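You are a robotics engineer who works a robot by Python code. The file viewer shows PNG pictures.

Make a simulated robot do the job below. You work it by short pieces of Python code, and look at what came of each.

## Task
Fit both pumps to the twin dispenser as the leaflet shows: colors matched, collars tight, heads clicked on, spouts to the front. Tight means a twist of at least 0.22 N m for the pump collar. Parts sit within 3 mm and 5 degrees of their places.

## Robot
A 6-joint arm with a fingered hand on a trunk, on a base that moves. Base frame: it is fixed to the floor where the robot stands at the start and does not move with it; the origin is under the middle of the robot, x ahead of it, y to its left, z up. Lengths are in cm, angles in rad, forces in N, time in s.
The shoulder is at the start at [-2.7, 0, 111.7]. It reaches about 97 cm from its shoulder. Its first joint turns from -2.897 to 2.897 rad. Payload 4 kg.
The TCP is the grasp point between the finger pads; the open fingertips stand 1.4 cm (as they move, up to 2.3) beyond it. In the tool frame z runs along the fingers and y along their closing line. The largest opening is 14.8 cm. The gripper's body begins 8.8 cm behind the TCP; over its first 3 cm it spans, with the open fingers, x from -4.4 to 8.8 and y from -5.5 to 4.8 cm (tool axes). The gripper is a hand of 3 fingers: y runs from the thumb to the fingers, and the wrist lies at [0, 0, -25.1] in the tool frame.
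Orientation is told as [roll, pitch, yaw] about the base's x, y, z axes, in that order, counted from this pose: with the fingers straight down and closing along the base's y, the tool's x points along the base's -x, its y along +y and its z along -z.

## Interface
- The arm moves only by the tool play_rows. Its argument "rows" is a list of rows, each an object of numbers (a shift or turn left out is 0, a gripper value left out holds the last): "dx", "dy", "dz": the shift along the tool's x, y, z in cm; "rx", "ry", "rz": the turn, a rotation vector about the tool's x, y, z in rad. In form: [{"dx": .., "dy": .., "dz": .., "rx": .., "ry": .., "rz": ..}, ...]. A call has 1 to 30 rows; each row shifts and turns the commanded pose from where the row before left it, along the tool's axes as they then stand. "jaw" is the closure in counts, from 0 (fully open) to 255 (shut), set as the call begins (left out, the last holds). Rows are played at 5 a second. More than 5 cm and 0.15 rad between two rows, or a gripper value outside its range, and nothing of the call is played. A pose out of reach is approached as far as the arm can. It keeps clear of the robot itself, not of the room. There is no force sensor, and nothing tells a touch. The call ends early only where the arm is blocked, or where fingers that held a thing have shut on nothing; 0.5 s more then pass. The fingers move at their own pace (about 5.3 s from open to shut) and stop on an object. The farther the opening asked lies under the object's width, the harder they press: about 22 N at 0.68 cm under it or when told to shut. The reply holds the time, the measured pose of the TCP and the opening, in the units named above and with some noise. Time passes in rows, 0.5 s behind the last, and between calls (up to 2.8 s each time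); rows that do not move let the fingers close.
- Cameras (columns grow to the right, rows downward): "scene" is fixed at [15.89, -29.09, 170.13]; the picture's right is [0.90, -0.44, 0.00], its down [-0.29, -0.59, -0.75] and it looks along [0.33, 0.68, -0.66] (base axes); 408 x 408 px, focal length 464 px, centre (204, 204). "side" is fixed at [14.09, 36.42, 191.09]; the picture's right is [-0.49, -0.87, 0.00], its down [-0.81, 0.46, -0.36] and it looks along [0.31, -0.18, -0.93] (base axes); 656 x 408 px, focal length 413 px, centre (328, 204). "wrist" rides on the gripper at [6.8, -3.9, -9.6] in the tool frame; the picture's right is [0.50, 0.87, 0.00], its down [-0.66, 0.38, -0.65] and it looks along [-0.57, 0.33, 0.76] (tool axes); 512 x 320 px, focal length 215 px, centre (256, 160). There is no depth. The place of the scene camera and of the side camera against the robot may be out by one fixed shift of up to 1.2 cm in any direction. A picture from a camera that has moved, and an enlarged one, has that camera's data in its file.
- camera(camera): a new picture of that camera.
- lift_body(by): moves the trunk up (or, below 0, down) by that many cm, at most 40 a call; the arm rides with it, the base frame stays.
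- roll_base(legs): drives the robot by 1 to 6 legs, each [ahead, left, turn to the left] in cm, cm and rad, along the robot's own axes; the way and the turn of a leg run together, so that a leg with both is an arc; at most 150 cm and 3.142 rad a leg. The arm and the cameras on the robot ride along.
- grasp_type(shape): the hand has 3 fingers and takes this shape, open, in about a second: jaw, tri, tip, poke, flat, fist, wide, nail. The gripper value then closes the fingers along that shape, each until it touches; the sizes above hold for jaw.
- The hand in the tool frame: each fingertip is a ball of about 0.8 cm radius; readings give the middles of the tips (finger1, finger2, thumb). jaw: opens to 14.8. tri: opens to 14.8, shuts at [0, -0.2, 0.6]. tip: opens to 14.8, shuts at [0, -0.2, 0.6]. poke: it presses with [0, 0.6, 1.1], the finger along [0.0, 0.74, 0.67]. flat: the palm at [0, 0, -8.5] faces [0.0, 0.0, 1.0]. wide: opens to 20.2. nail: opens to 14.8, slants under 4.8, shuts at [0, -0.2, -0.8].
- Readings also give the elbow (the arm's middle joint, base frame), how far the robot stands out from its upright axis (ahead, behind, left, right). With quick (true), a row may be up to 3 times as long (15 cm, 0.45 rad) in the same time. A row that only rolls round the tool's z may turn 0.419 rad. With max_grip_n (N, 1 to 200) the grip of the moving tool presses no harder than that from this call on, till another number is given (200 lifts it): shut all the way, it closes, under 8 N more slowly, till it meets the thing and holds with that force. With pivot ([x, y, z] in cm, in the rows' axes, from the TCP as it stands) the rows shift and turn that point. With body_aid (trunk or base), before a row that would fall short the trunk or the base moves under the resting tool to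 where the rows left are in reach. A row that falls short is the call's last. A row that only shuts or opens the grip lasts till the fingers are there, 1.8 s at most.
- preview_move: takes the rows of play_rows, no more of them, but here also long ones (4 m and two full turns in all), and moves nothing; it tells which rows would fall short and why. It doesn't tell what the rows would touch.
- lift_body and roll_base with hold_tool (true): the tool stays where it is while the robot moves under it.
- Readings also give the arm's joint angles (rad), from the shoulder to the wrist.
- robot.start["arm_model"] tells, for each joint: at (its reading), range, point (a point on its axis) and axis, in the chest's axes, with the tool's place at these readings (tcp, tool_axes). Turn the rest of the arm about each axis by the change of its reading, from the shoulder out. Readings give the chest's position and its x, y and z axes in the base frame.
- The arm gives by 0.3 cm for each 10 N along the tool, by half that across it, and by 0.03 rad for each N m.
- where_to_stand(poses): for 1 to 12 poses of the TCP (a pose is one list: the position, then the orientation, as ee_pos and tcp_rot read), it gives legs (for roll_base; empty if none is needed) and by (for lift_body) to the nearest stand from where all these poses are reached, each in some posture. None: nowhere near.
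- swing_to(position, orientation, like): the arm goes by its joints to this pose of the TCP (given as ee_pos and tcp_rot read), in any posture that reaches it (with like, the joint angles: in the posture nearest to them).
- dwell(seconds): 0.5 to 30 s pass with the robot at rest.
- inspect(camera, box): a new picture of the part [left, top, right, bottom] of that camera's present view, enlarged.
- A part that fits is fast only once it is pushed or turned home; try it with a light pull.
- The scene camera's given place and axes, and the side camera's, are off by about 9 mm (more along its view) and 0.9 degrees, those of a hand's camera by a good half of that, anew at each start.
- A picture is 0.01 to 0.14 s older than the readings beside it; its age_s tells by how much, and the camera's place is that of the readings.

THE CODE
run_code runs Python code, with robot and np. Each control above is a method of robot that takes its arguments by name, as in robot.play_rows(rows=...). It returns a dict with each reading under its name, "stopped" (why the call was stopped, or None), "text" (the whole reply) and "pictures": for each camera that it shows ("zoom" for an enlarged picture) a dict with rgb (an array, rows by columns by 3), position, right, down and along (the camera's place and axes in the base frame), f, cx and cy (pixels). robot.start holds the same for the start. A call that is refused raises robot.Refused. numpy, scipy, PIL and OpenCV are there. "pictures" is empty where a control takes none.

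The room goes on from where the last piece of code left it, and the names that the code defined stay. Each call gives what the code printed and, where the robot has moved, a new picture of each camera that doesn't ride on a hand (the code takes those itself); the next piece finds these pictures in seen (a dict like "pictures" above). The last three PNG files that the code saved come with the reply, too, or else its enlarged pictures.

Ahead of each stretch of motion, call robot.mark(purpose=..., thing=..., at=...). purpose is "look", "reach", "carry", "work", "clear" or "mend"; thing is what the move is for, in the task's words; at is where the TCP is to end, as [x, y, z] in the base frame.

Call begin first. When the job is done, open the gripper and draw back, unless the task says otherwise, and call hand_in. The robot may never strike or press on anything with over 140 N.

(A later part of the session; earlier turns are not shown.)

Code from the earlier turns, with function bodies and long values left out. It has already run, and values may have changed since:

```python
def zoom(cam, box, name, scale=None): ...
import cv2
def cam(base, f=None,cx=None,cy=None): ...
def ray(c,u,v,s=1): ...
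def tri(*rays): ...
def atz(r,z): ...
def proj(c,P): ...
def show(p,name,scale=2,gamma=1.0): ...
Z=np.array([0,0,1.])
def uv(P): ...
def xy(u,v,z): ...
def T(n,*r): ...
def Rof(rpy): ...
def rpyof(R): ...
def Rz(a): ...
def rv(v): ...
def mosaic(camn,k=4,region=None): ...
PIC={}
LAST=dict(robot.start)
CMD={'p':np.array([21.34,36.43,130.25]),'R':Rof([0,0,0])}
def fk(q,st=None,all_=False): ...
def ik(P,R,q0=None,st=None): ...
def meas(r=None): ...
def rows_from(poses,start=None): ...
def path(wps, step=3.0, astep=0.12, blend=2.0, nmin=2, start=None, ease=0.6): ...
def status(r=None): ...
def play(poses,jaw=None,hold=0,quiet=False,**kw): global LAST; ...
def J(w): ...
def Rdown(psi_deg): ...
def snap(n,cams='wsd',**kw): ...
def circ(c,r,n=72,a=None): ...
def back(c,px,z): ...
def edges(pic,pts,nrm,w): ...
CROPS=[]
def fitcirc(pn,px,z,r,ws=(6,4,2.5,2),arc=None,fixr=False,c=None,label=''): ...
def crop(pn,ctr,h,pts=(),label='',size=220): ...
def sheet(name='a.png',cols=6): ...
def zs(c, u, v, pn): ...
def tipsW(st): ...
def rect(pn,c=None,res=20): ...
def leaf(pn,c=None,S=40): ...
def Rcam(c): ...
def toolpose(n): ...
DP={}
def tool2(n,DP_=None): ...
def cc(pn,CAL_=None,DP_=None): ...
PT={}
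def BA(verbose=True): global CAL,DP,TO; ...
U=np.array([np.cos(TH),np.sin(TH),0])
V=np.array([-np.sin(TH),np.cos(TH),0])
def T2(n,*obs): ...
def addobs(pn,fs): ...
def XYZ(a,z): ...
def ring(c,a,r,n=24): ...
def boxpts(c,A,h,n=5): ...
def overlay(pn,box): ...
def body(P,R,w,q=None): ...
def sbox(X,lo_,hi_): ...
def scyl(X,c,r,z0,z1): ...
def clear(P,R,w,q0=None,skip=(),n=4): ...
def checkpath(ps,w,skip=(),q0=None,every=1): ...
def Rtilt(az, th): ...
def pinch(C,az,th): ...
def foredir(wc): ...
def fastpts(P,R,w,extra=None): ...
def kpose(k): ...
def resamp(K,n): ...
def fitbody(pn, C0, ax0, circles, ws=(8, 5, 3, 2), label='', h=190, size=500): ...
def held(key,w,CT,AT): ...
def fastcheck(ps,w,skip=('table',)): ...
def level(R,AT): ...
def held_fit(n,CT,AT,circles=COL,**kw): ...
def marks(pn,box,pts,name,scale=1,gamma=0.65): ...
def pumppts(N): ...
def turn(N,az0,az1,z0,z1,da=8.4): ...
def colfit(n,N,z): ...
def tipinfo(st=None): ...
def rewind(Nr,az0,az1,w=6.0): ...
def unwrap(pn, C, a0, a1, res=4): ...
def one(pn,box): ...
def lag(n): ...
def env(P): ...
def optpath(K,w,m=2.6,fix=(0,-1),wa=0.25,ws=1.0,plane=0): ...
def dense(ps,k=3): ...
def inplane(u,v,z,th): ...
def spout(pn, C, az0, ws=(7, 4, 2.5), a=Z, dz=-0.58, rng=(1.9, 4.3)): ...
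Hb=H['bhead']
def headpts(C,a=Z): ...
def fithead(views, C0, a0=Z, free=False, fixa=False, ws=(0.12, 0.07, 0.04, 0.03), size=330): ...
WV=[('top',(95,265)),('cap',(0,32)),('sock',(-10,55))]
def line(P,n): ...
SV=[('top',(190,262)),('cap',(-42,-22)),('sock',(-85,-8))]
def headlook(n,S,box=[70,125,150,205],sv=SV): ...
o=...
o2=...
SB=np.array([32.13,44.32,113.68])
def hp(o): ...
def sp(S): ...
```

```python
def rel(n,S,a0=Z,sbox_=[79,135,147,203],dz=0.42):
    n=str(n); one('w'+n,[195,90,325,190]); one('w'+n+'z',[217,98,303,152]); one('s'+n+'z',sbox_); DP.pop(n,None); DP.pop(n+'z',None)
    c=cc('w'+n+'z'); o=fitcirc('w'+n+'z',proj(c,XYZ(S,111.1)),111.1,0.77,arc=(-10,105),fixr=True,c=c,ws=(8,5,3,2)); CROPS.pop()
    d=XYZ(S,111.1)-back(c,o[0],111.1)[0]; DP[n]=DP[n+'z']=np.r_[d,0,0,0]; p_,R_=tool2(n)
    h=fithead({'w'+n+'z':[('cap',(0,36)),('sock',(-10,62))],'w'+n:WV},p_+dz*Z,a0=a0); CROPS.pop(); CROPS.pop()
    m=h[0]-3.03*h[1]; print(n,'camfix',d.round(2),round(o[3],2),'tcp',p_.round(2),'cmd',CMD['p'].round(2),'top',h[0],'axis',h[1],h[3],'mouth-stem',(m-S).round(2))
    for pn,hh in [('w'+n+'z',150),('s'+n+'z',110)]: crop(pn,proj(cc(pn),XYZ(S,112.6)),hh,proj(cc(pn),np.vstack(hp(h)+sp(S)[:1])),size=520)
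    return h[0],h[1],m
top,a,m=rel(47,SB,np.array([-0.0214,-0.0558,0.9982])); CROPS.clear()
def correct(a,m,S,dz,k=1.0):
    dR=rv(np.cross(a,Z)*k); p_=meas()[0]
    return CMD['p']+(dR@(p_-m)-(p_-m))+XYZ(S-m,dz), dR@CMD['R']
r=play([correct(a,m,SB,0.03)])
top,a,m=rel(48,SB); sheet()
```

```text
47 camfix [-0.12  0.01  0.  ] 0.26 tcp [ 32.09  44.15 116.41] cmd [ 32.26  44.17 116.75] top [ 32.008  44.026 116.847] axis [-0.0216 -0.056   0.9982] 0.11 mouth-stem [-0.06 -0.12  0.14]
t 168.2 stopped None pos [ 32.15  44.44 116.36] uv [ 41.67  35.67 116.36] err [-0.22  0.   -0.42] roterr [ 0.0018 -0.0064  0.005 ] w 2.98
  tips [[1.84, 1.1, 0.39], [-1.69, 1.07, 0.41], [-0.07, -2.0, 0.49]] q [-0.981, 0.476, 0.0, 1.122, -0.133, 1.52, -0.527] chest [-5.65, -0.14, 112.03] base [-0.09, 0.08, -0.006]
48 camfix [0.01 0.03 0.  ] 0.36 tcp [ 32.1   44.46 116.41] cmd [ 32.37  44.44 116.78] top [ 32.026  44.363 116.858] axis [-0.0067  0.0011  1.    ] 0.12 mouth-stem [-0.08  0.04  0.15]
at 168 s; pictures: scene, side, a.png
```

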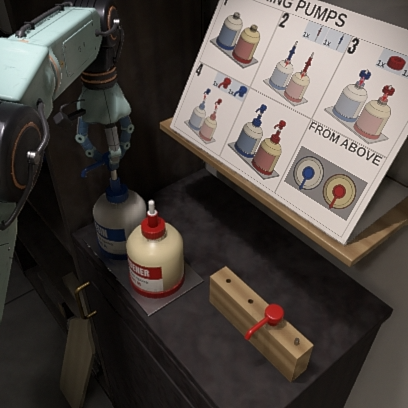

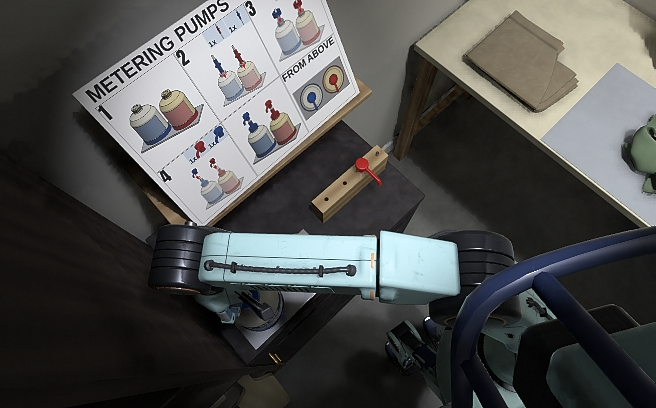

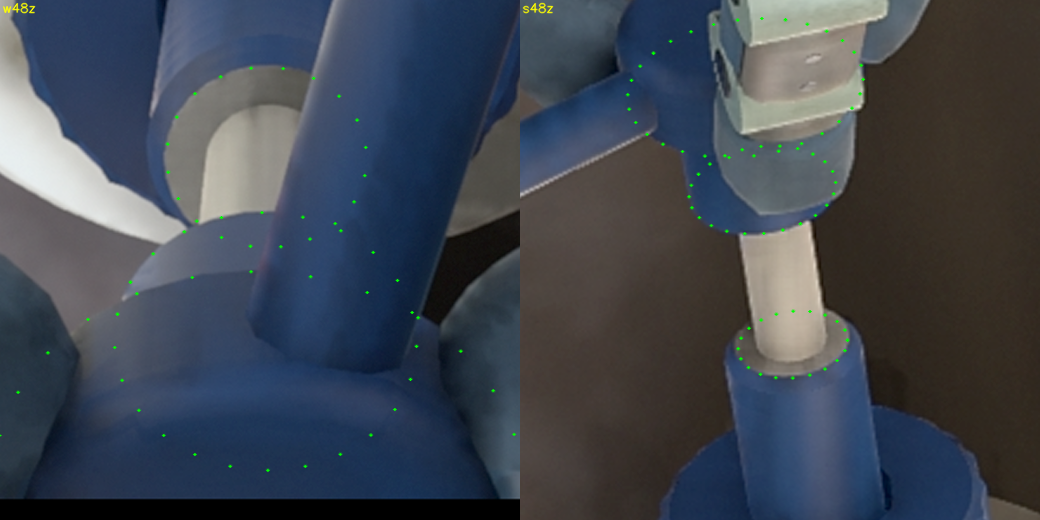

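```python
P=CMD['p']+np.array([0.10,-0.03,0])
r=play([(P-0.05*Z,CMD['R']),(P-0.3*Z,CMD['R']),(P-0.55*Z,CMD['R'])])
top,a,m=rel(49,SB); sheet()
```

```text
t 169.3 stopped None pos [ 32.47  44.35 116.28] uv [ 41.96  35.51 116.28] err [-0.   -0.06  0.05] roterr [ 0.0018 -0.0064  0.005 ] w 2.98
  tips [[1.84, 1.1, 0.39], [-1.69, 1.07, 0.41], [-0.07, -2.0, 0.49]] q [-0.976, 0.478, 0.0, 1.121, -0.133, 1.518, -0.532] chest [-5.65, -0.14, 112.03] base [-0.09, 0.08, -0.006]
49 camfix [-0.07  0.01  0.  ] 0.28 tcp [ 32.37  44.33 116.3 ] cmd [ 32.47  44.41 116.23] top [ 32.307  44.242 116.793] axis [ 0.0009 -0.0054  1.    ] 0.12 mouth-stem [ 0.17 -0.06  0.08]
at 169 s; pictures: scene, side, a.png
```

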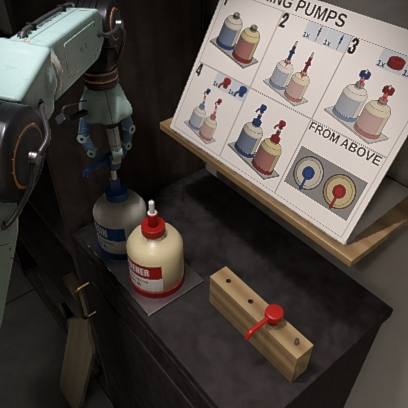

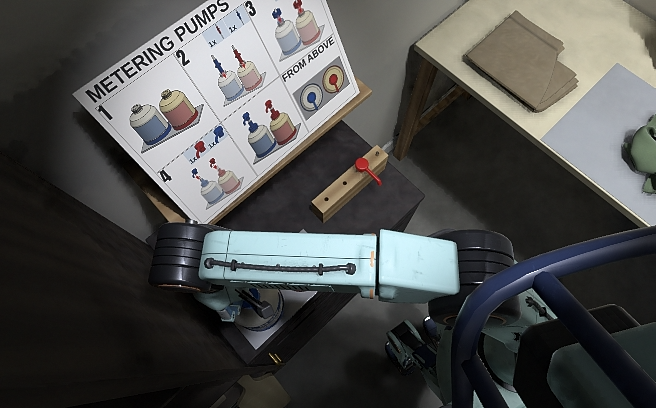

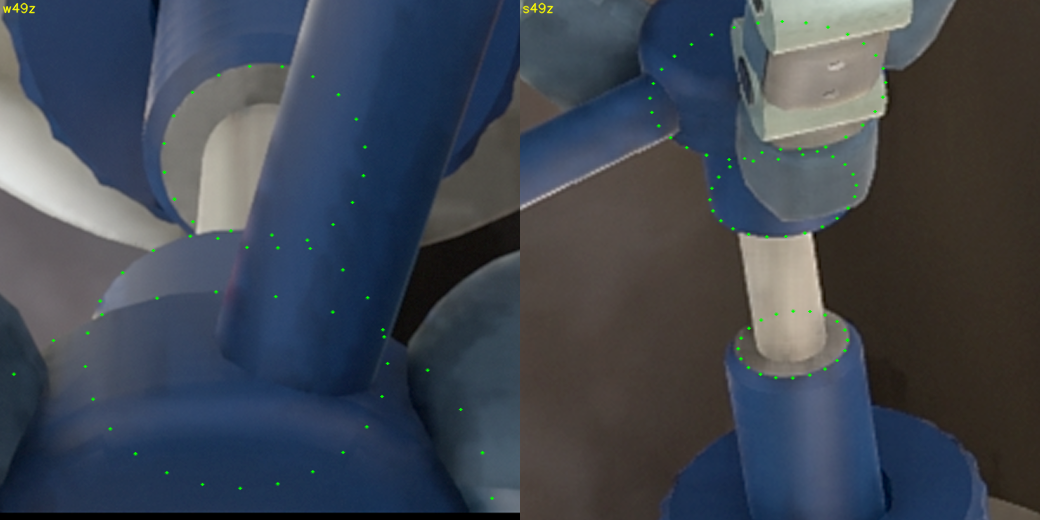

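```python
r=play(line(CMD['p']+np.array([-0.22,0.07,0.06]),2))
top,a,m=rel(50,SB); sheet()
```

```text
t 169.8 stopped None pos [ 32.16  44.55 115.85] uv [ 41.7   35.78 115.85] err [-0.09  0.07 -0.44] roterr [-0.0021 -0.0052  0.005 ] w 2.97
  tips [[1.84, 1.1, 0.39], [-1.7, 0.9, 0.41], [-0.07, -2.0, 0.49]] q [-0.979, 0.478, 0.0, 1.127, -0.134, 1.515, -0.527] chest [-5.64, -0.09, 112.02] base [-0.09, 0.08, -0.006]
50 camfix [-0.02 -0.04  0.  ] 0.27 tcp [ 32.19  44.47 115.93] cmd [ 32.25  44.48 116.29] top [ 32.115  44.384 116.38 ] axis [-0.0094  0.0089  0.9999] 0.14 mouth-stem [ 0.01  0.04 -0.33]
at 170 s; pictures: scene, side, a.png
```

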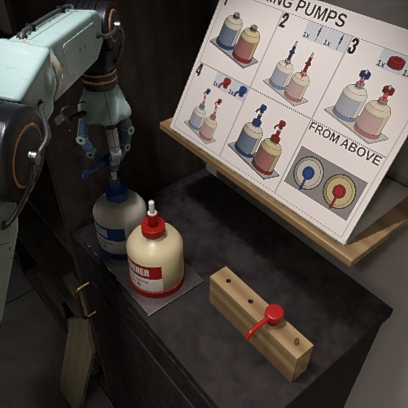

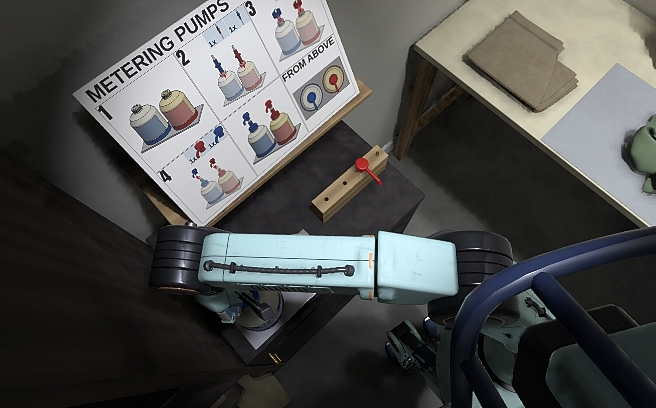

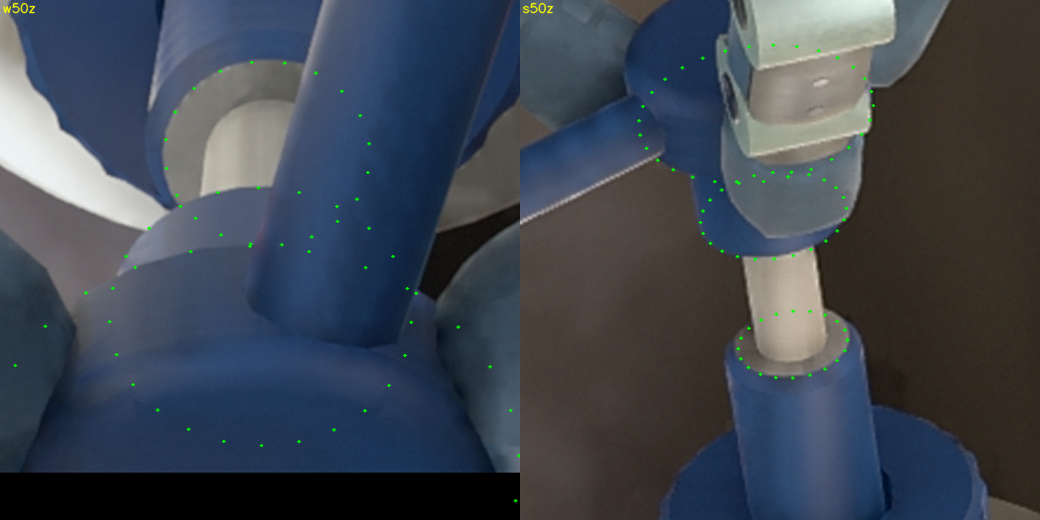

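```python
print(spout('w50',top,180,a=a,dz=-0.7,rng=(1.9,3.6))); CROPS.clear()
robot.mark(purpose='work',thing='blue head',at=XYZ(SB,114.8).round(1).tolist())
r=play(line(np.array([32.32,44.47,115.0]),4)); tipinfo()
top,a,m=rel(51,SB); sheet()
```

```text
(np.float64(181.3), array([-0.07,  0.44]), 0.4)
t 170.9 stopped None pos [ 32.15  44.41 115.3 ] uv [ 41.66  35.64 115.3 ] err [-0.17 -0.06  0.3 ] roterr [ 0.0027 -0.0075  0.0029] w 2.97
  tips [[1.78, 1.02, 0.6], [-1.71, 1.01, 0.42], [-0.07, -2.0, 0.49]] q [-0.976, 0.478, 0.0, 1.152, -0.134, 1.487, -0.527] chest [-5.81, -0.0, 112.11] base [-0.09, 0.08, -0.006]
  r [2.05 1.99 2.  ] side [-0.01 -0.02 -0.07] z [0.6  0.42 0.49]
51 camfix [-0.02 -0.01  0.  ] 0.32 tcp [ 32.17  44.39 115.31] cmd [ 32.32  44.47 115.  ] top [ 32.077  44.325 115.803] axis [-0.0105 -0.0022  0.9999] 0.13 mouth-stem [-0.02  0.01 -0.91]
at 171 s; pictures: scene, side, a.png
```

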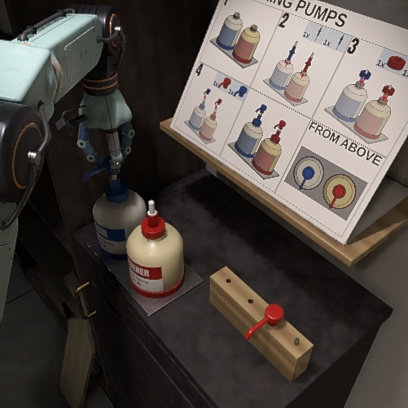

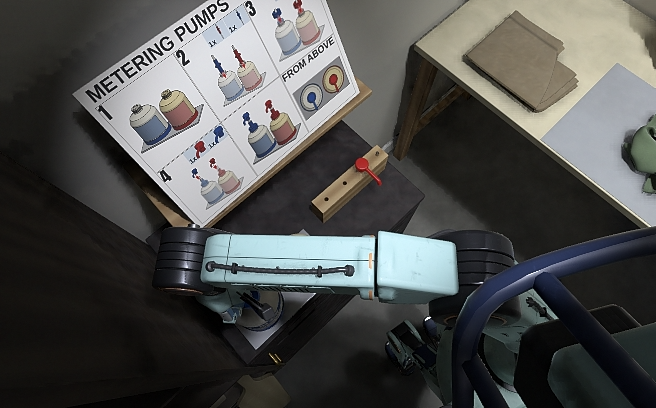

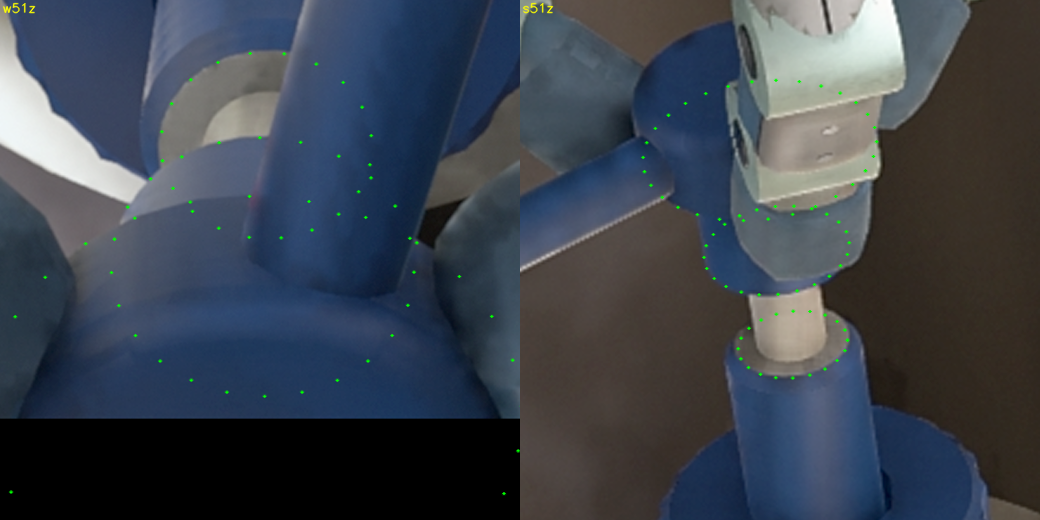

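```python
R2=Rz(np.radians(-0.8))@CMD['R']
r=play([(P,R2) for P,_ in line(np.array([32.36,44.52,114.35]),3)]); tipinfo()
top,a,m=rel(52,SB,dz=0.5); sheet()
print(spout('w52',top,180,a=a,dz=-0.7,rng=(1.9,3.6))); CROPS.clear()
```

```text
t 171.5 stopped None pos [ 32.27  44.38 114.84] uv [ 41.77  35.58 114.84] err [-0.09 -0.14  0.49] roterr [ 0.0056 -0.0087  0.0039] w 2.97
  tips [[1.78, 1.02, 0.6], [-1.71, 1.01, 0.42], [-0.07, -2.0, 0.49]] q [-0.976, 0.476, 0.0, 1.168, -0.133, 1.47, -0.511] chest [-5.8, -0.04, 112.1] base [-0.09, 0.08, -0.006]
  r [2.05 1.99 2.  ] side [-0.01 -0.02 -0.07] z [0.6  0.42 0.49]
52 camfix [-0.07  0.05  0.  ] 0.25 tcp [ 32.18  44.42 114.86] cmd [ 32.36  44.52 114.35] top [ 32.087  44.349 115.362] axis [-0.0148  0.0043  0.9999] 0.12 mouth-stem [ 0.    0.02 -1.35]
(np.float64(180.6), array([-0.02,  0.44]), 0.19)
at 172 s; pictures: scene, side, a.png
```

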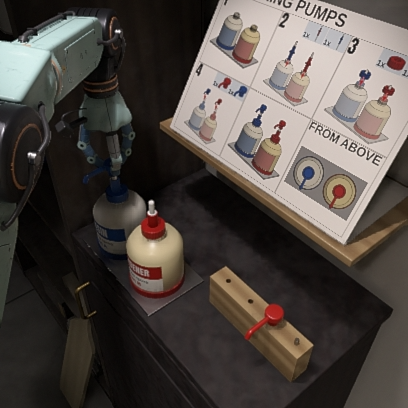

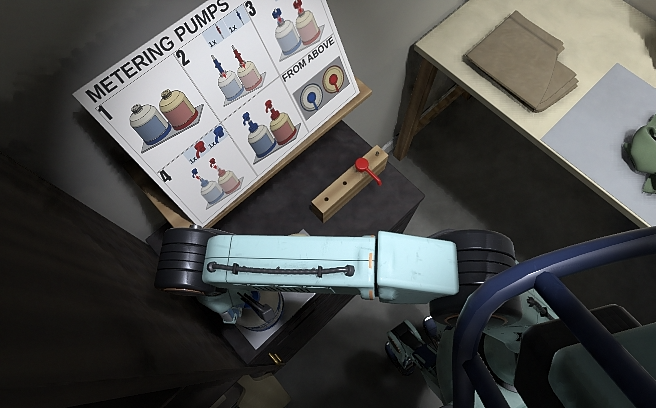

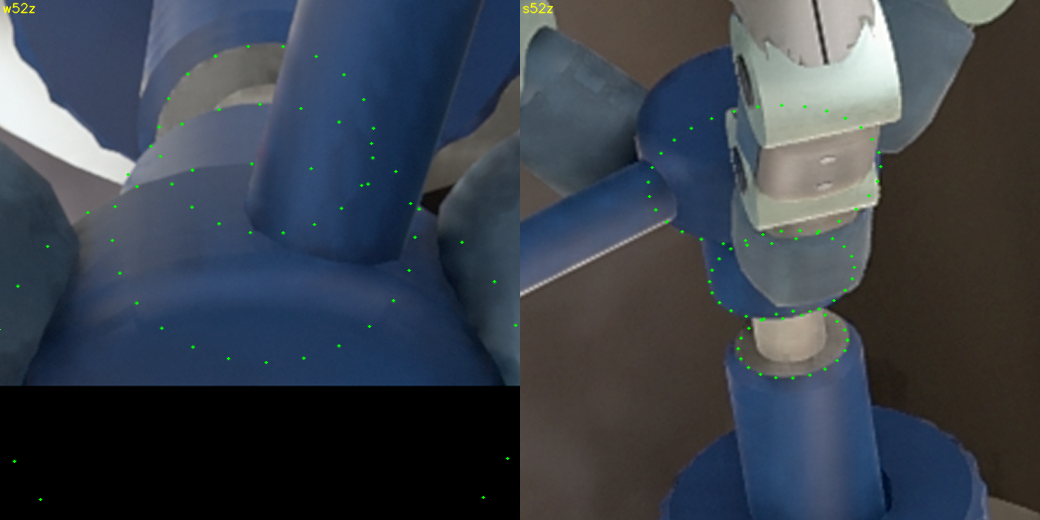

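```python
one('s52L',[228,95,296,163]); one('d52L',[225,85,335,153])
LPt=np.array([PT[f] for f in PT if f[0]=='L']); c0=LPt.mean(0); nL=np.linalg.svd(LPt-c0)[2][2]; nL*=np.sign(nL[2]); ex=np.cross(Z,nL); ex/=np.linalg.norm(ex); ey=np.cross(nL,ex)
o_,d_=ray(cc('s52L'),204,180); ctr=o_+d_*((c0-o_)@nL)/(d_@nL)
ims=[]
for pn in ['s52L','d52L']:
    g=np.arange(700); X=ctr+(g[None,:,None]-350)/70*ex-(g[:560,None,None]-280)/70*ey; Q=proj(cc(pn),X.reshape(-1,3)).reshape(560,700,2).astype(np.float32)-0.5
    ims.append(cv2.remap(PIC[pn]['rgb'],Q[...,0],Q[...,1],cv2.INTER_CUBIC))
show(np.hstack(ims),'a.png',1.1,0.6)
one('s52P',[265,308,333,376]); marks('s52P',(0,0,408,408),[circ(XYZ(Hb,z),0.48,10) for z in (100.45,101.85)],'b.png',1.5)
```

```text
at 172 s; pictures: a.png, b.png
```

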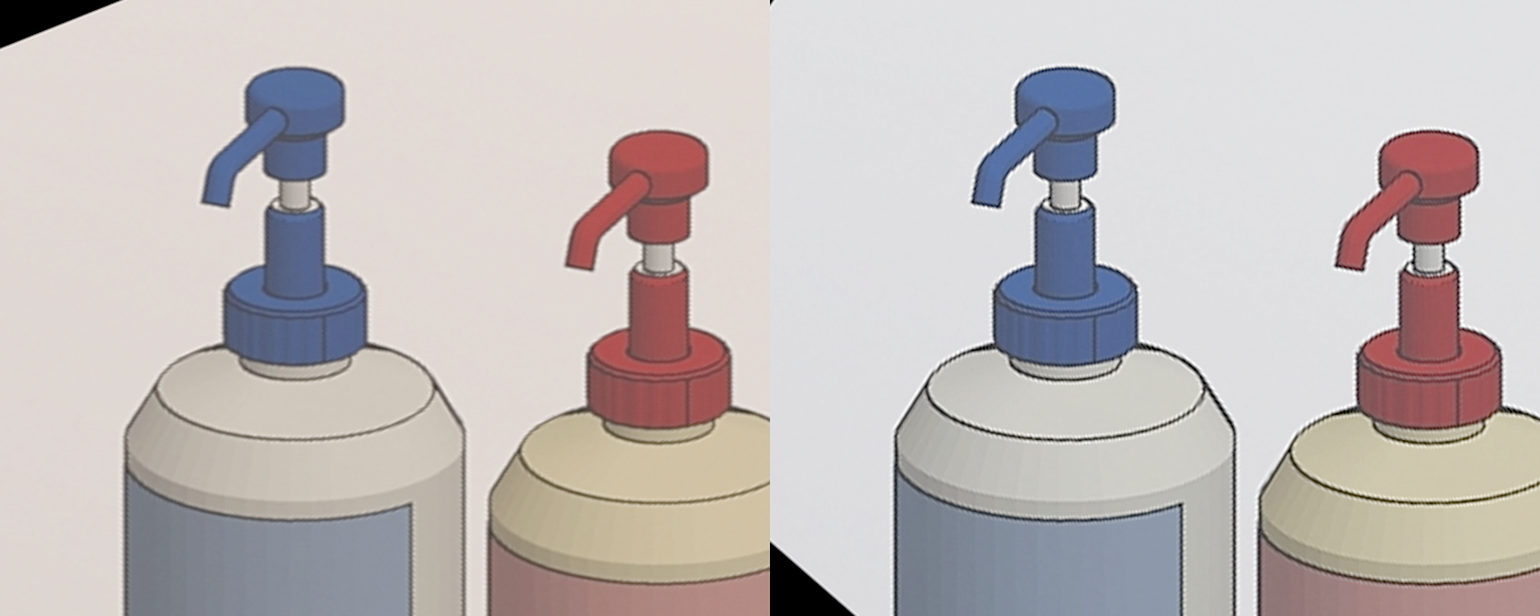

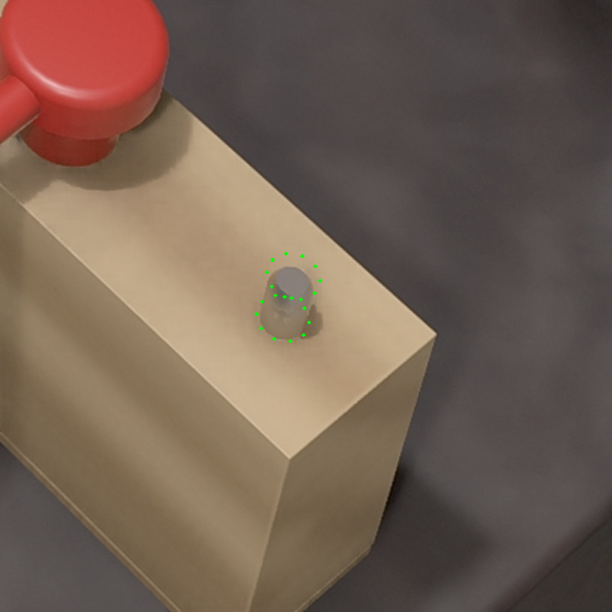

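```python
r=play(line(np.array([32.33,44.45,115.42]),3)); tipinfo()
top,a,m=rel(53,SB,dz=0.45); sheet()
print(spout('w53',top,180,a=a,dz=-0.7,rng=(1.9,3.6))); CROPS.clear()
```

```text
t 172.5 stopped None pos [ 32.16  44.49 114.96] uv [ 41.69  35.72 114.96] err [-0.17  0.04 -0.46] roterr [ 0.0009 -0.0044  0.0049] w 2.85
  tips [[1.78, 1.02, 0.6], [-1.71, 1.01, 0.42], [-0.07, -2.0, 0.49]] q [-0.976, 0.478, 0.0, 1.157, -0.133, 1.484, -0.513] chest [-5.66, 0.06, 111.97] base [-0.09, 0.08, -0.006]
  r [2.05 1.99 2.  ] side [-0.01 -0.02 -0.07] z [0.6  0.42 0.49]
53 camfix [-0.02  0.03  0.  ] 0.22 tcp [ 32.24  44.47 114.93] cmd [ 32.33  44.45 115.42] top [ 32.131  44.389 115.32 ] axis [-0.0079  0.0179  0.9998] 0.13 mouth-stem [ 0.02  0.01 -1.39]
(np.float64(180.6), array([-0.03,  0.43]), 0.19)
at 173 s; pictures: scene, side, a.png
```

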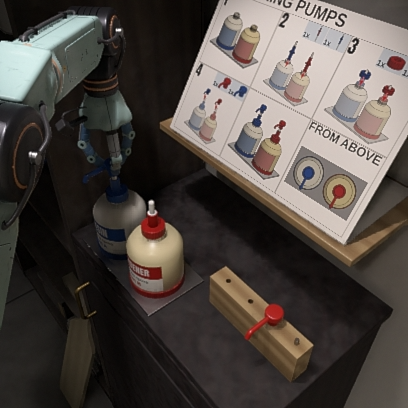

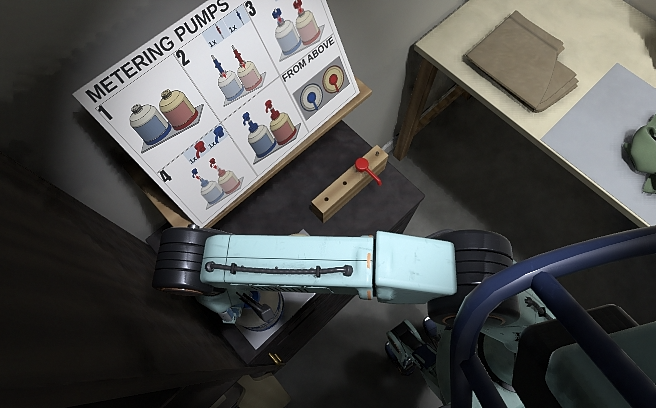

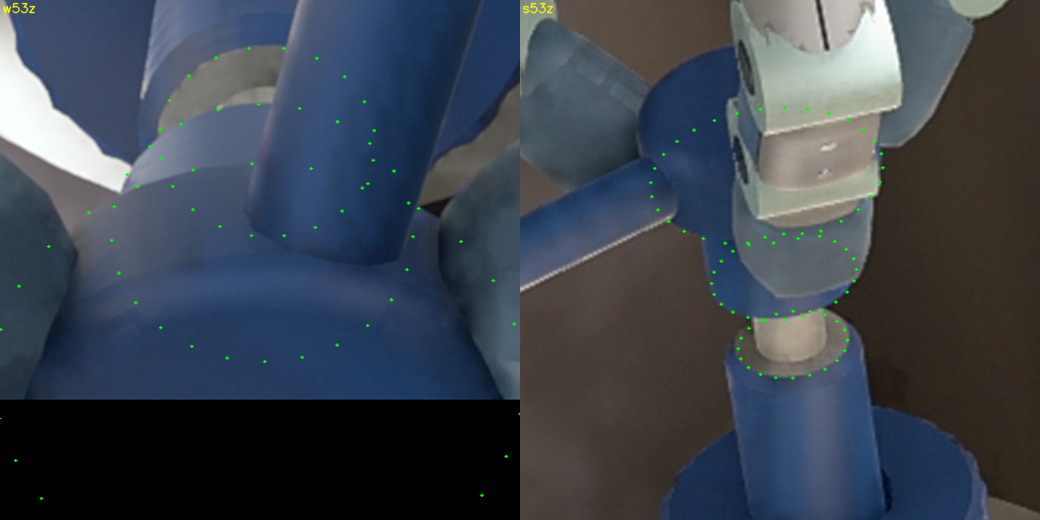

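```python
r=play(line(CMD['p']+0.22*Z,1)); tipinfo()
top,a,m=rel(54,SB,dz=0.4); sheet()
```

```text
t 172.9 stopped None pos [ 32.17  44.51 115.01] uv [ 41.7   35.73 115.01] err [-0.16  0.06 -0.63] roterr [-0.001  -0.0022  0.005 ] w 2.82
  tips [[1.82, 0.86, 0.48], [-1.71, 1.01, 0.42], [-0.07, -2.0, 0.49]] q [-0.976, 0.478, 0.0, 1.154, -0.133, 1.487, -0.513] chest [-5.64, 0.09, 111.97] base [-0.09, 0.08, -0.006]
  r [2.01 1.99 2.  ] side [-0.17 -0.02 -0.07] z [0.48 0.42 0.49]
54 camfix [-0.01 -0.01  0.  ] 0.24 tcp [ 32.21  44.47 115.05] cmd [ 32.33  44.45 115.64] top [ 32.101  44.389 115.405] axis [-0.0064  0.0233  0.9997] 0.12 mouth-stem [-0.01 -0.   -1.3 ]
at 173 s; pictures: scene, side, a.png
```

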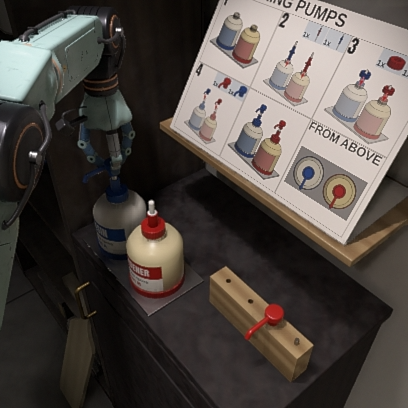

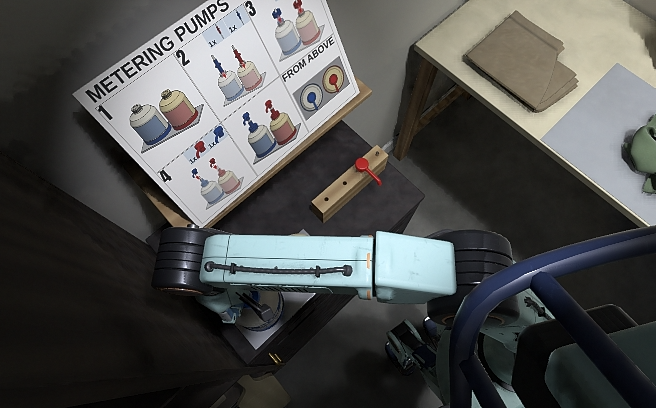

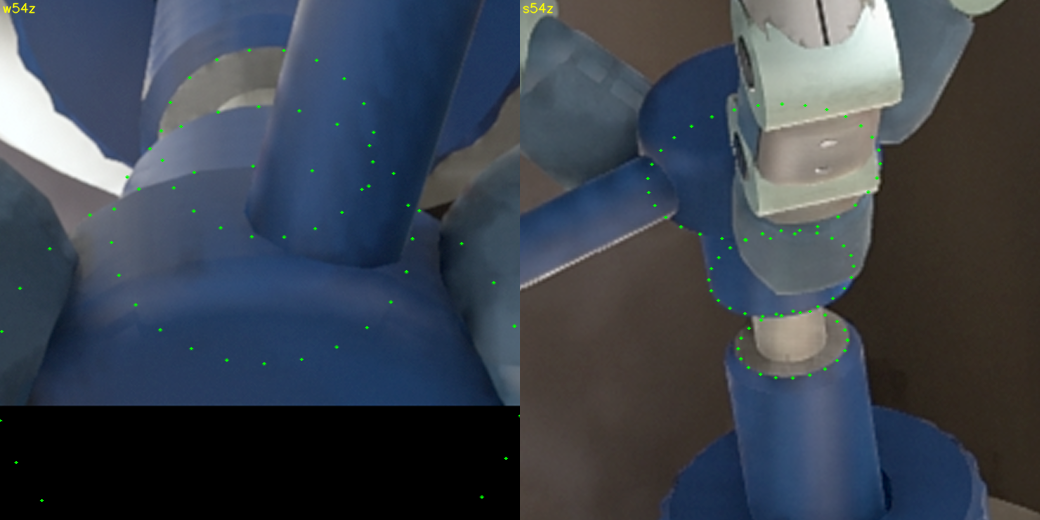

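```python
def gap(pn,S,z=112.3):
    c=cc(pn); d=c['position']-S; t=np.arctan2(d[1],d[0])+np.radians(np.linspace(-18,18,15)); out=[]
    for r_,zz in [(1.0,z),(0.77,111.1)]:
        q=proj(c,circ(XYZ(S,zz),r_,a=t)); up=proj(c,XYZ(S,zz+1))-proj(c,XYZ(S,zz)); k=np.linalg.norm(up); n=np.tile(up/k,(15,1)); E,g=edges(PIC[pn],q,n,5); out.append(zz+np.median(((E-q)*n).sum(1))/k)
    return np.round(out,3), round(out[0]-out[1],3)
for n in (52,53,54): print(n,gap('s%dz'%n,SB))
```

```text
52 (array([112.343, 111.135]), np.float64(1.208))
53 (array([112.354, 111.135]), np.float64(1.219))
54 (array([112.373, 111.134]), np.float64(1.238))
at 173 s; pictures: none, as the robot has not moved
```

```python
Hr=np.array([47.59,7.89,103.45]); Rr_=Rtilt(14,0)
robot.mark(purpose='clear',thing='blue head',at=XYZ(SB,119).round(1).tolist())
r=play(line(CMD['p']-0.25*Z,1),jaw=J(4.8),quiet=True)
print(LAST['gripper_width'])
ps=path([(XYZ(CMD['p'],119.2),CMD['R']),(xy(42.3,20,118.4),Rr_),(xy(46.0,-1,109.3),Rr_),(XYZ(Hr,106.6),Rr_),(XYZ(Hr,105.0),Rr_)],step=2.8,astep=0.12,blend=1.4)
o=fastcheck(dense(ps),4.8,skip=('heads',)); print(sorted(o)[:3]); assert min(o)[0]>=1.0
robot.mark(purpose='reach',thing='red head',at=XYZ(Hr,103.3).round(1).tolist())
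r=play(ps)
snap(55); p_,R_=tool2('55'); print(p_,p_-CMD['p'])
o=fithead({'w55':[('top',(95,265)),('cap',(0,85)),('sock',(-5,55))]},Hr,fixa=True); print(o); CROPS.clear()
one('d55b',[215,265,325,333]); ob=fithead({'d55b':[('top',(70,290))]},XYZ(SB,115.35),fixa=True); print(ob,spout('d55b',XYZ(SB,115.35),180,dz=-0.7)); CROPS.clear()
marks('w55',(600,0,1500,850),hp(o),'a.png',0.7); marks('d55b',(0,0,656,408),[XYZ(SB,114.6)-U*s for s in range(1,7)],'b.png',1.5)
```

```text
4.46
[(1.3, 'shelf', 53), (1.3, 'shelf', 54), (1.4, 'shelf', 55)]
t 178.0 stopped None pos [ 47.62   7.93 104.65] uv [ 48.15  -3.45 104.65] err [ 0.03  0.04 -0.35] roterr [-0.0011 -0.003   0.0048] w 4.9
  tips [[2.79, 1.49, 0.59], [-2.77, 1.54, 0.58], [0.0, -3.2, 0.65]] q [-0.164, 0.295, 0.0, 1.67, -0.026, 1.033, -1.358] chest [-5.67, 0.05, 111.98] base [-0.09, 0.08, -0.006]
[ 47.66741493   7.93177545 104.64661976] [ 0.07741493  0.04177545 -0.35338024]
(array([ 47.603,   8.046, 103.505]), array([ 0., -0.,  1.]), array([1.587, 1.28 , 0.348, 1.003, 3.034]), 0.2)
(array([ 32.167,  44.417, 115.156]), array([-0.,  0.,  1.]), array([1.587, 1.28 , 0.348, 1.003, 3.034]), 0.12) (np.float64(180.1), array([-0.1 ,  0.44]), 0.13)
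at 178 s; pictures: scene, side, a.png, b.png
```

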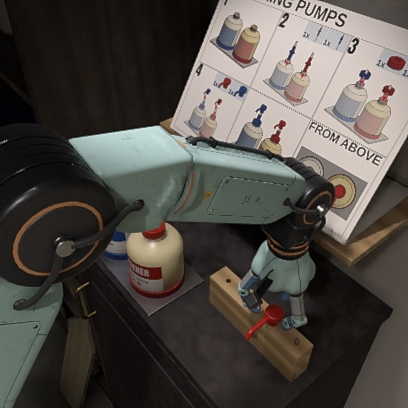

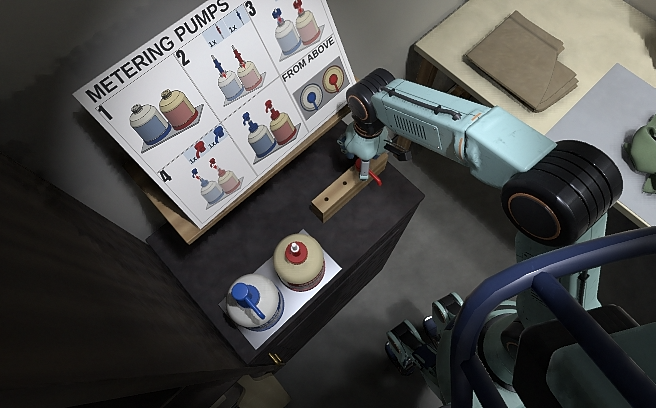

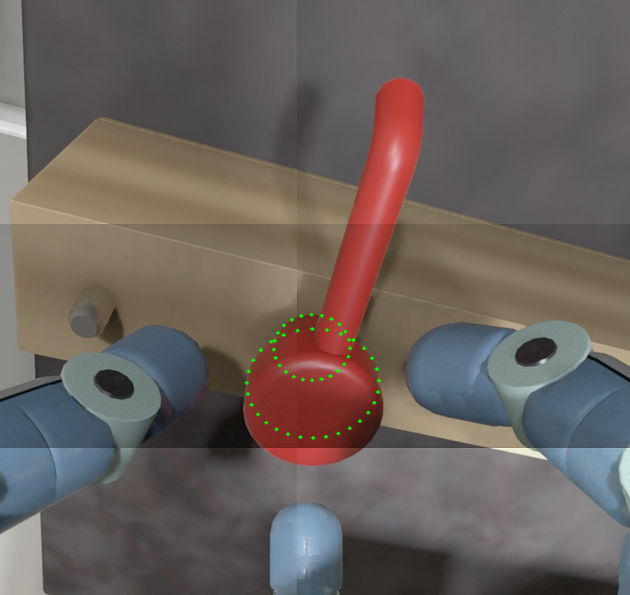

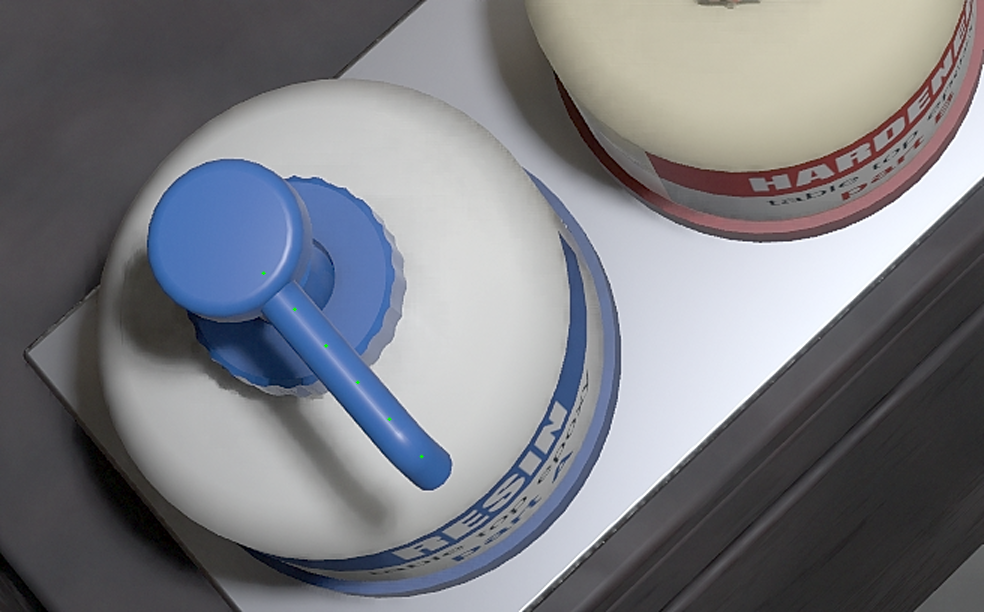

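```python
one('d55r',[240,218,350,286]); c=cc('d55r')
o=fitcirc('d55r',proj(c,XYZ(PT['rneck'],113.5)),113.5,0.5,c=c,ws=(3,2,2),arc=(90,270),fixr=True); print('stem',back(c,o[0],113.5),o[3])
o=fitcirc('d55r',proj(c,XYZ(PT['rneck'],111.1)),111.1,0.77,c=c,ws=(3,2,2),arc=(-120,120)); print('disc',back(c,o[0],111.1),o[2:]); 
c=cc('s44'); o=fitcirc('s44',proj(c,XYZ(PT['rneck'],111.1)),111.1,0.77,c=c,ws=(3,2,2),arc=(-120,120)); print('disc scene',back(c,o[0],111.1),o[2:]); CROPS.clear()
r=play(path([(CMD['p']+np.array([-0.05,0.08,-1.38]),Rr_)],step=1.0),jaw=J(4.3))
assert abs(LAST['ee_pos'][2]-103.28)<0.25
r=play([],jaw=255,hold=1,max_grip_n=22); tipinfo()
snap(56,'w'); p_,R_=tool2('56'); o=fithead({'w56':WV},p_+0.35*Z); print(o,R_.T@(o[0]-p_),spout('w56',o[0],180,a=o[1],dz=-0.7)); sheet()
```

```text
stem [[ 35.23502943  31.69941699 113.5       ]] 0.44439969719870553
disc [[ 35.29361616  31.7004363  111.1       ]] (np.float64(0.8059236230647702), 0.0428093315528043)
disc scene [[ 35.30097158  31.77616536 111.1       ]] (np.float64(0.8213445214979068), 0.06569015340080057)
t 179.1 stopped None pos [ 47.59   8.13 103.15] uv [ 48.17  -3.25 103.15] err [ 0.05  0.16 -0.47] roterr [-0.001  -0.001   0.0048] w 4.43
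  tips [[2.54, 1.42, 0.55], [-2.62, 1.53, 0.59], [-0.01, -3.04, 0.59]] q [-0.169, 0.312, 0.0, 1.688, -0.028, 1.0, -1.351] chest [-5.66, 0.05, 111.98] base [-0.09, 0.08, -0.006]
t 180.4 stopped None pos [ 47.59   8.12 103.17] uv [ 48.17  -3.26 103.17] err [ 0.05  0.15 -0.45] roterr [-0.0011 -0.003   0.0048] w 2.74
  tips [[1.77, 1.16, 0.47], [-1.68, 0.87, 0.51], [0.03, -2.06, 0.5]] q [-0.169, 0.312, 0.0, 1.688, -0.028, 1.0, -1.351] chest [-5.67, 0.05, 111.98] base [-0.09, 0.08, -0.006]
  r [2.11 1.89 2.06] side [0.12 0.09 0.03] z [0.47 0.51 0.5 ]
(array([ 47.555,   8.077, 103.507]), array([0.0031, 0.0001, 1.    ]), array([1.587, 1.28 , 0.348, 1.003, 3.034]), 0.22) [ 0.10173968 -0.02594107 -0.31948386] (np.float64(180.2), array([-0.02,  0.43]), 0.19)
at 180 s; pictures: scene, side, a.png
```

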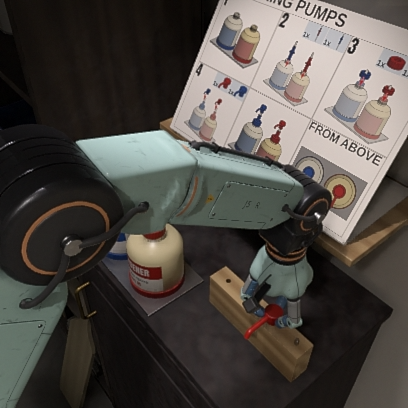

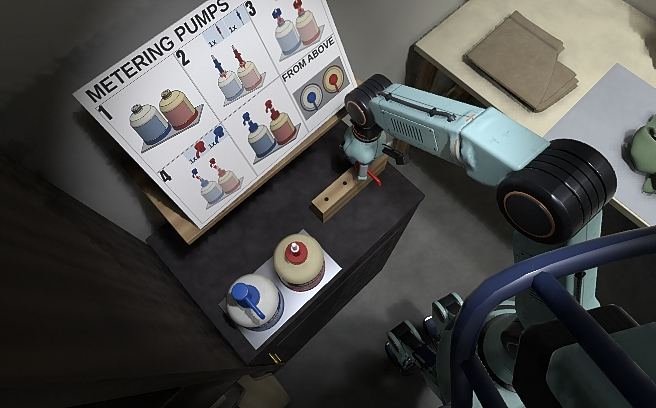

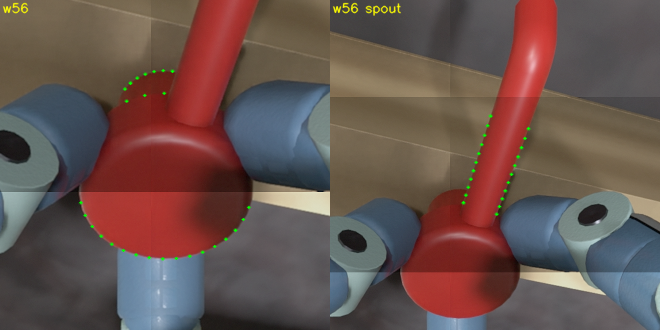

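```python
SR=np.array([35.29,31.73,113.68]); HT=R_.T@(o[0]-p_)
P0=CMD['p'].copy(); Pe=XYZ(SR-Rr_@HT,117.2)-np.array([-0.04,0.1,0])
robot.mark(purpose='carry',thing='red head',at=XYZ(SR,115.0).round(1).tolist())
ps=path([(XYZ(P0,106.8),Rr_),(xy(45.8,0,110.5),Rr_),(XYZ(Pe-4*V,118.8),Rr_),(XYZ(Pe,118.4),Rr_),(Pe,Rr_)],step=2.4,astep=0.12,blend=1.2)
o=fastcheck(dense(ps),2.8,skip=('heads',)); print(sorted(o)[:3]); assert min(o)[0]>=1.0
r=play(ps)
RBOX=[118,160,186,228]
top,a,m=rel(57,SR,sbox_=RBOX,dz=0.33); sheet()
print(spout('w57',top,180,a=a,dz=-0.7,rng=(1.9,3.6))); CROPS.clear()
```

```text
[(1.3, 'shelf', 4), (1.3, 'shelf', 5), (1.4, 'shelf', 3)]
t 184.1 stopped None pos [ 35.44  31.76 116.72] uv [ 41.89  22.57 116.72] err [ 0.01  0.11 -0.48] roterr [-0.001  -0.001   0.0048] w 2.75
  tips [[1.79, 0.95, 0.48], [-1.68, 0.87, 0.51], [0.03, -2.06, 0.5]] q [-0.761, 0.206, 0.0, 1.496, -0.101, 1.339, -0.754] chest [-5.65, 0.05, 111.98] base [-0.09, 0.08, -0.006]
57 camfix [-0.06  0.03  0.  ] 0.13 tcp [ 35.41  31.76 116.72] cmd [ 35.43  31.65 117.2 ] top [ 35.267  31.725 117.088] axis [-0.0069  0.0032  1.    ] 0.16 mouth-stem [-0.   -0.01  0.38]
(np.float64(181.2), array([-0.05,  0.44]), 0.24)
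at 184 s; pictures: scene, side, a.png
```

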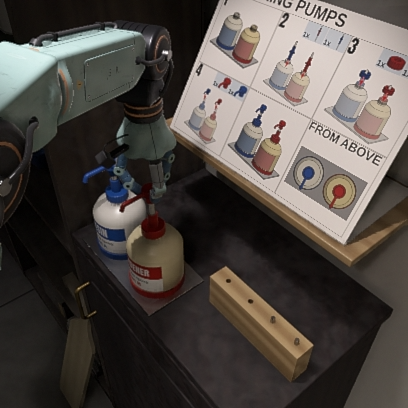

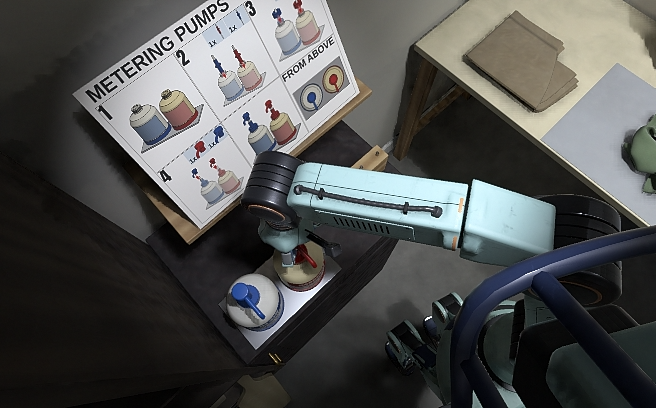

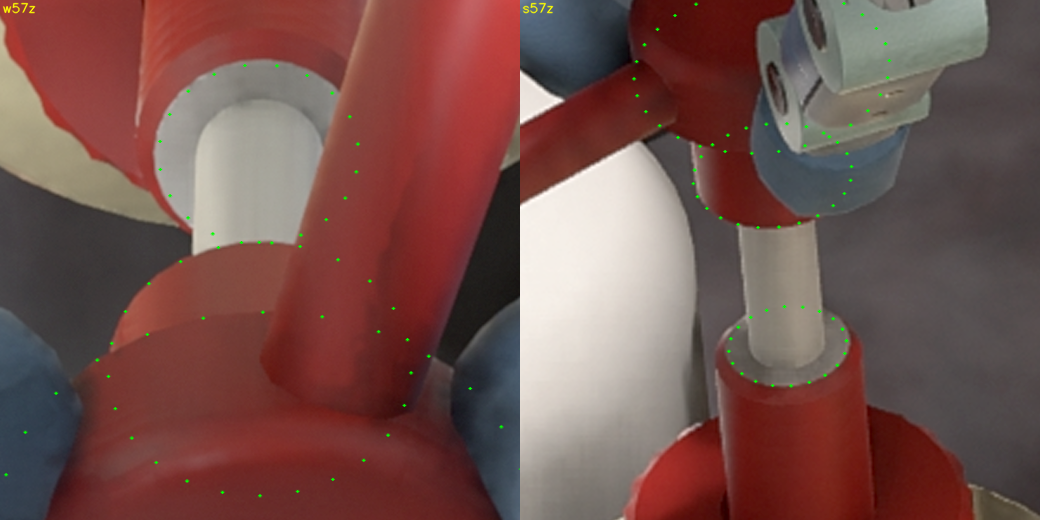

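```python
R2=Rtilt(13.2,0)
r=play([(P,R2) for P,_ in line(CMD['p']+np.array([0.02,0.02,-0.78]),2)])
top,a,m=rel(58,SR,sbox_=RBOX,dz=0.35); sheet()
```

```text
t 184.8 stopped None pos [ 35.48  31.81 116.17] uv [ 41.95  22.61 116.17] err [ 0.03  0.14 -0.25] roterr [-0.0011 -0.0009  0.0037] w 2.75
  tips [[1.97, 1.02, 0.42], [-1.52, 0.95, 0.53], [0.03, -2.06, 0.5]] q [-0.757, 0.209, 0.0, 1.508, -0.101, 1.321, -0.74] chest [-5.69, 0.06, 111.98] base [-0.09, 0.08, -0.006]
58 camfix [-0.07  0.04  0.  ] 0.28 tcp [ 35.44  31.78 116.1 ] cmd [ 35.45  31.67 116.42] top [ 35.279  31.736 116.484] axis [ 0.001  -0.0026  1.    ] 0.1 mouth-stem [-0.01  0.01 -0.23]
at 185 s; pictures: scene, side, a.png
```

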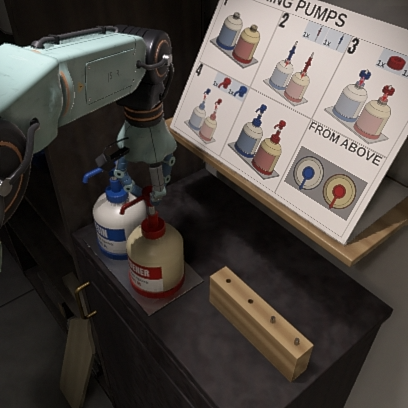

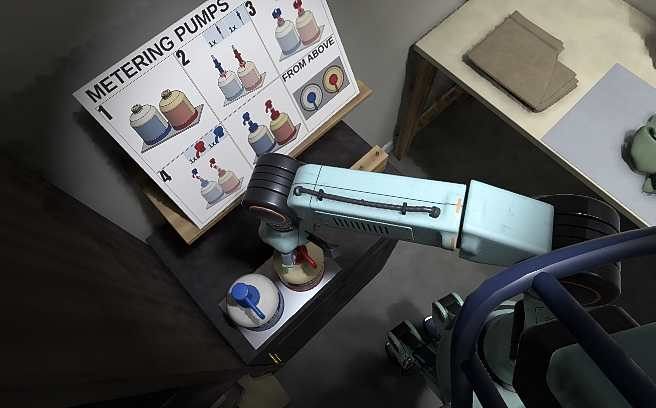

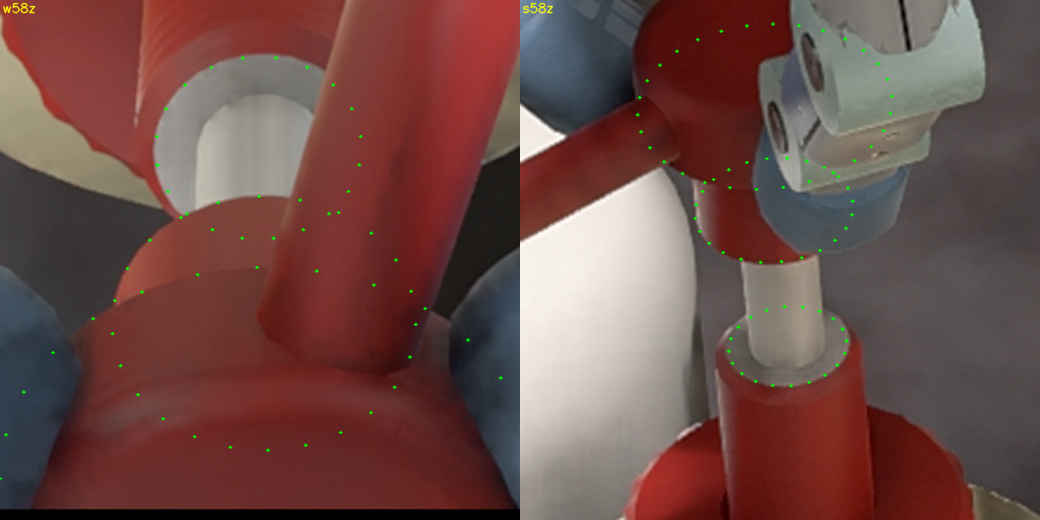

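```python
robot.mark(purpose='work',thing='red head',at=XYZ(SR,114.9).round(1).tolist())
r=play(line(XYZ(CMD['p']+np.array([0.03,0.04,0]),114.35),6)); tipinfo()
top,a,m=rel(59,SR,sbox_=RBOX,dz=0.47); sheet(); print(gap('s59z',SR))
print(spout('w59',top,180,a=a,dz=-0.7,rng=(1.9,3.6))); CROPS.clear()
```

```text
t 186.4 stopped None pos [ 35.35  31.75 114.9 ] uv [ 41.8   22.58 114.9 ] err [-0.13  0.04  0.55] roterr [ 0.0055 -0.0083  0.0017] w 2.84
  tips [[1.97, 1.02, 0.42], [-1.52, 0.95, 0.53], [0.03, -2.06, 0.5]] q [-0.756, 0.213, 0.0, 1.541, -0.103, 1.279, -0.738] chest [-5.74, -0.04, 112.1] base [-0.09, 0.08, -0.006]
  r [2.22 1.79 2.06] side [-0.1  -0.06  0.03] z [0.42 0.53 0.5 ]
59 camfix [-0.01  0.02  0.  ] 0.25 tcp [ 35.41  31.78 114.86] cmd [ 35.48  31.71 114.35] top [ 35.254  31.725 115.342] axis [-0.0084 -0.0131  0.9999] 0.09 mouth-stem [-0.01  0.03 -1.37]
(array([112.288, 111.1  ]), np.float64(1.187))
(np.float64(180.7), array([-0.03,  0.44]), 0.38)
at 186 s; pictures: scene, side, a.png
```

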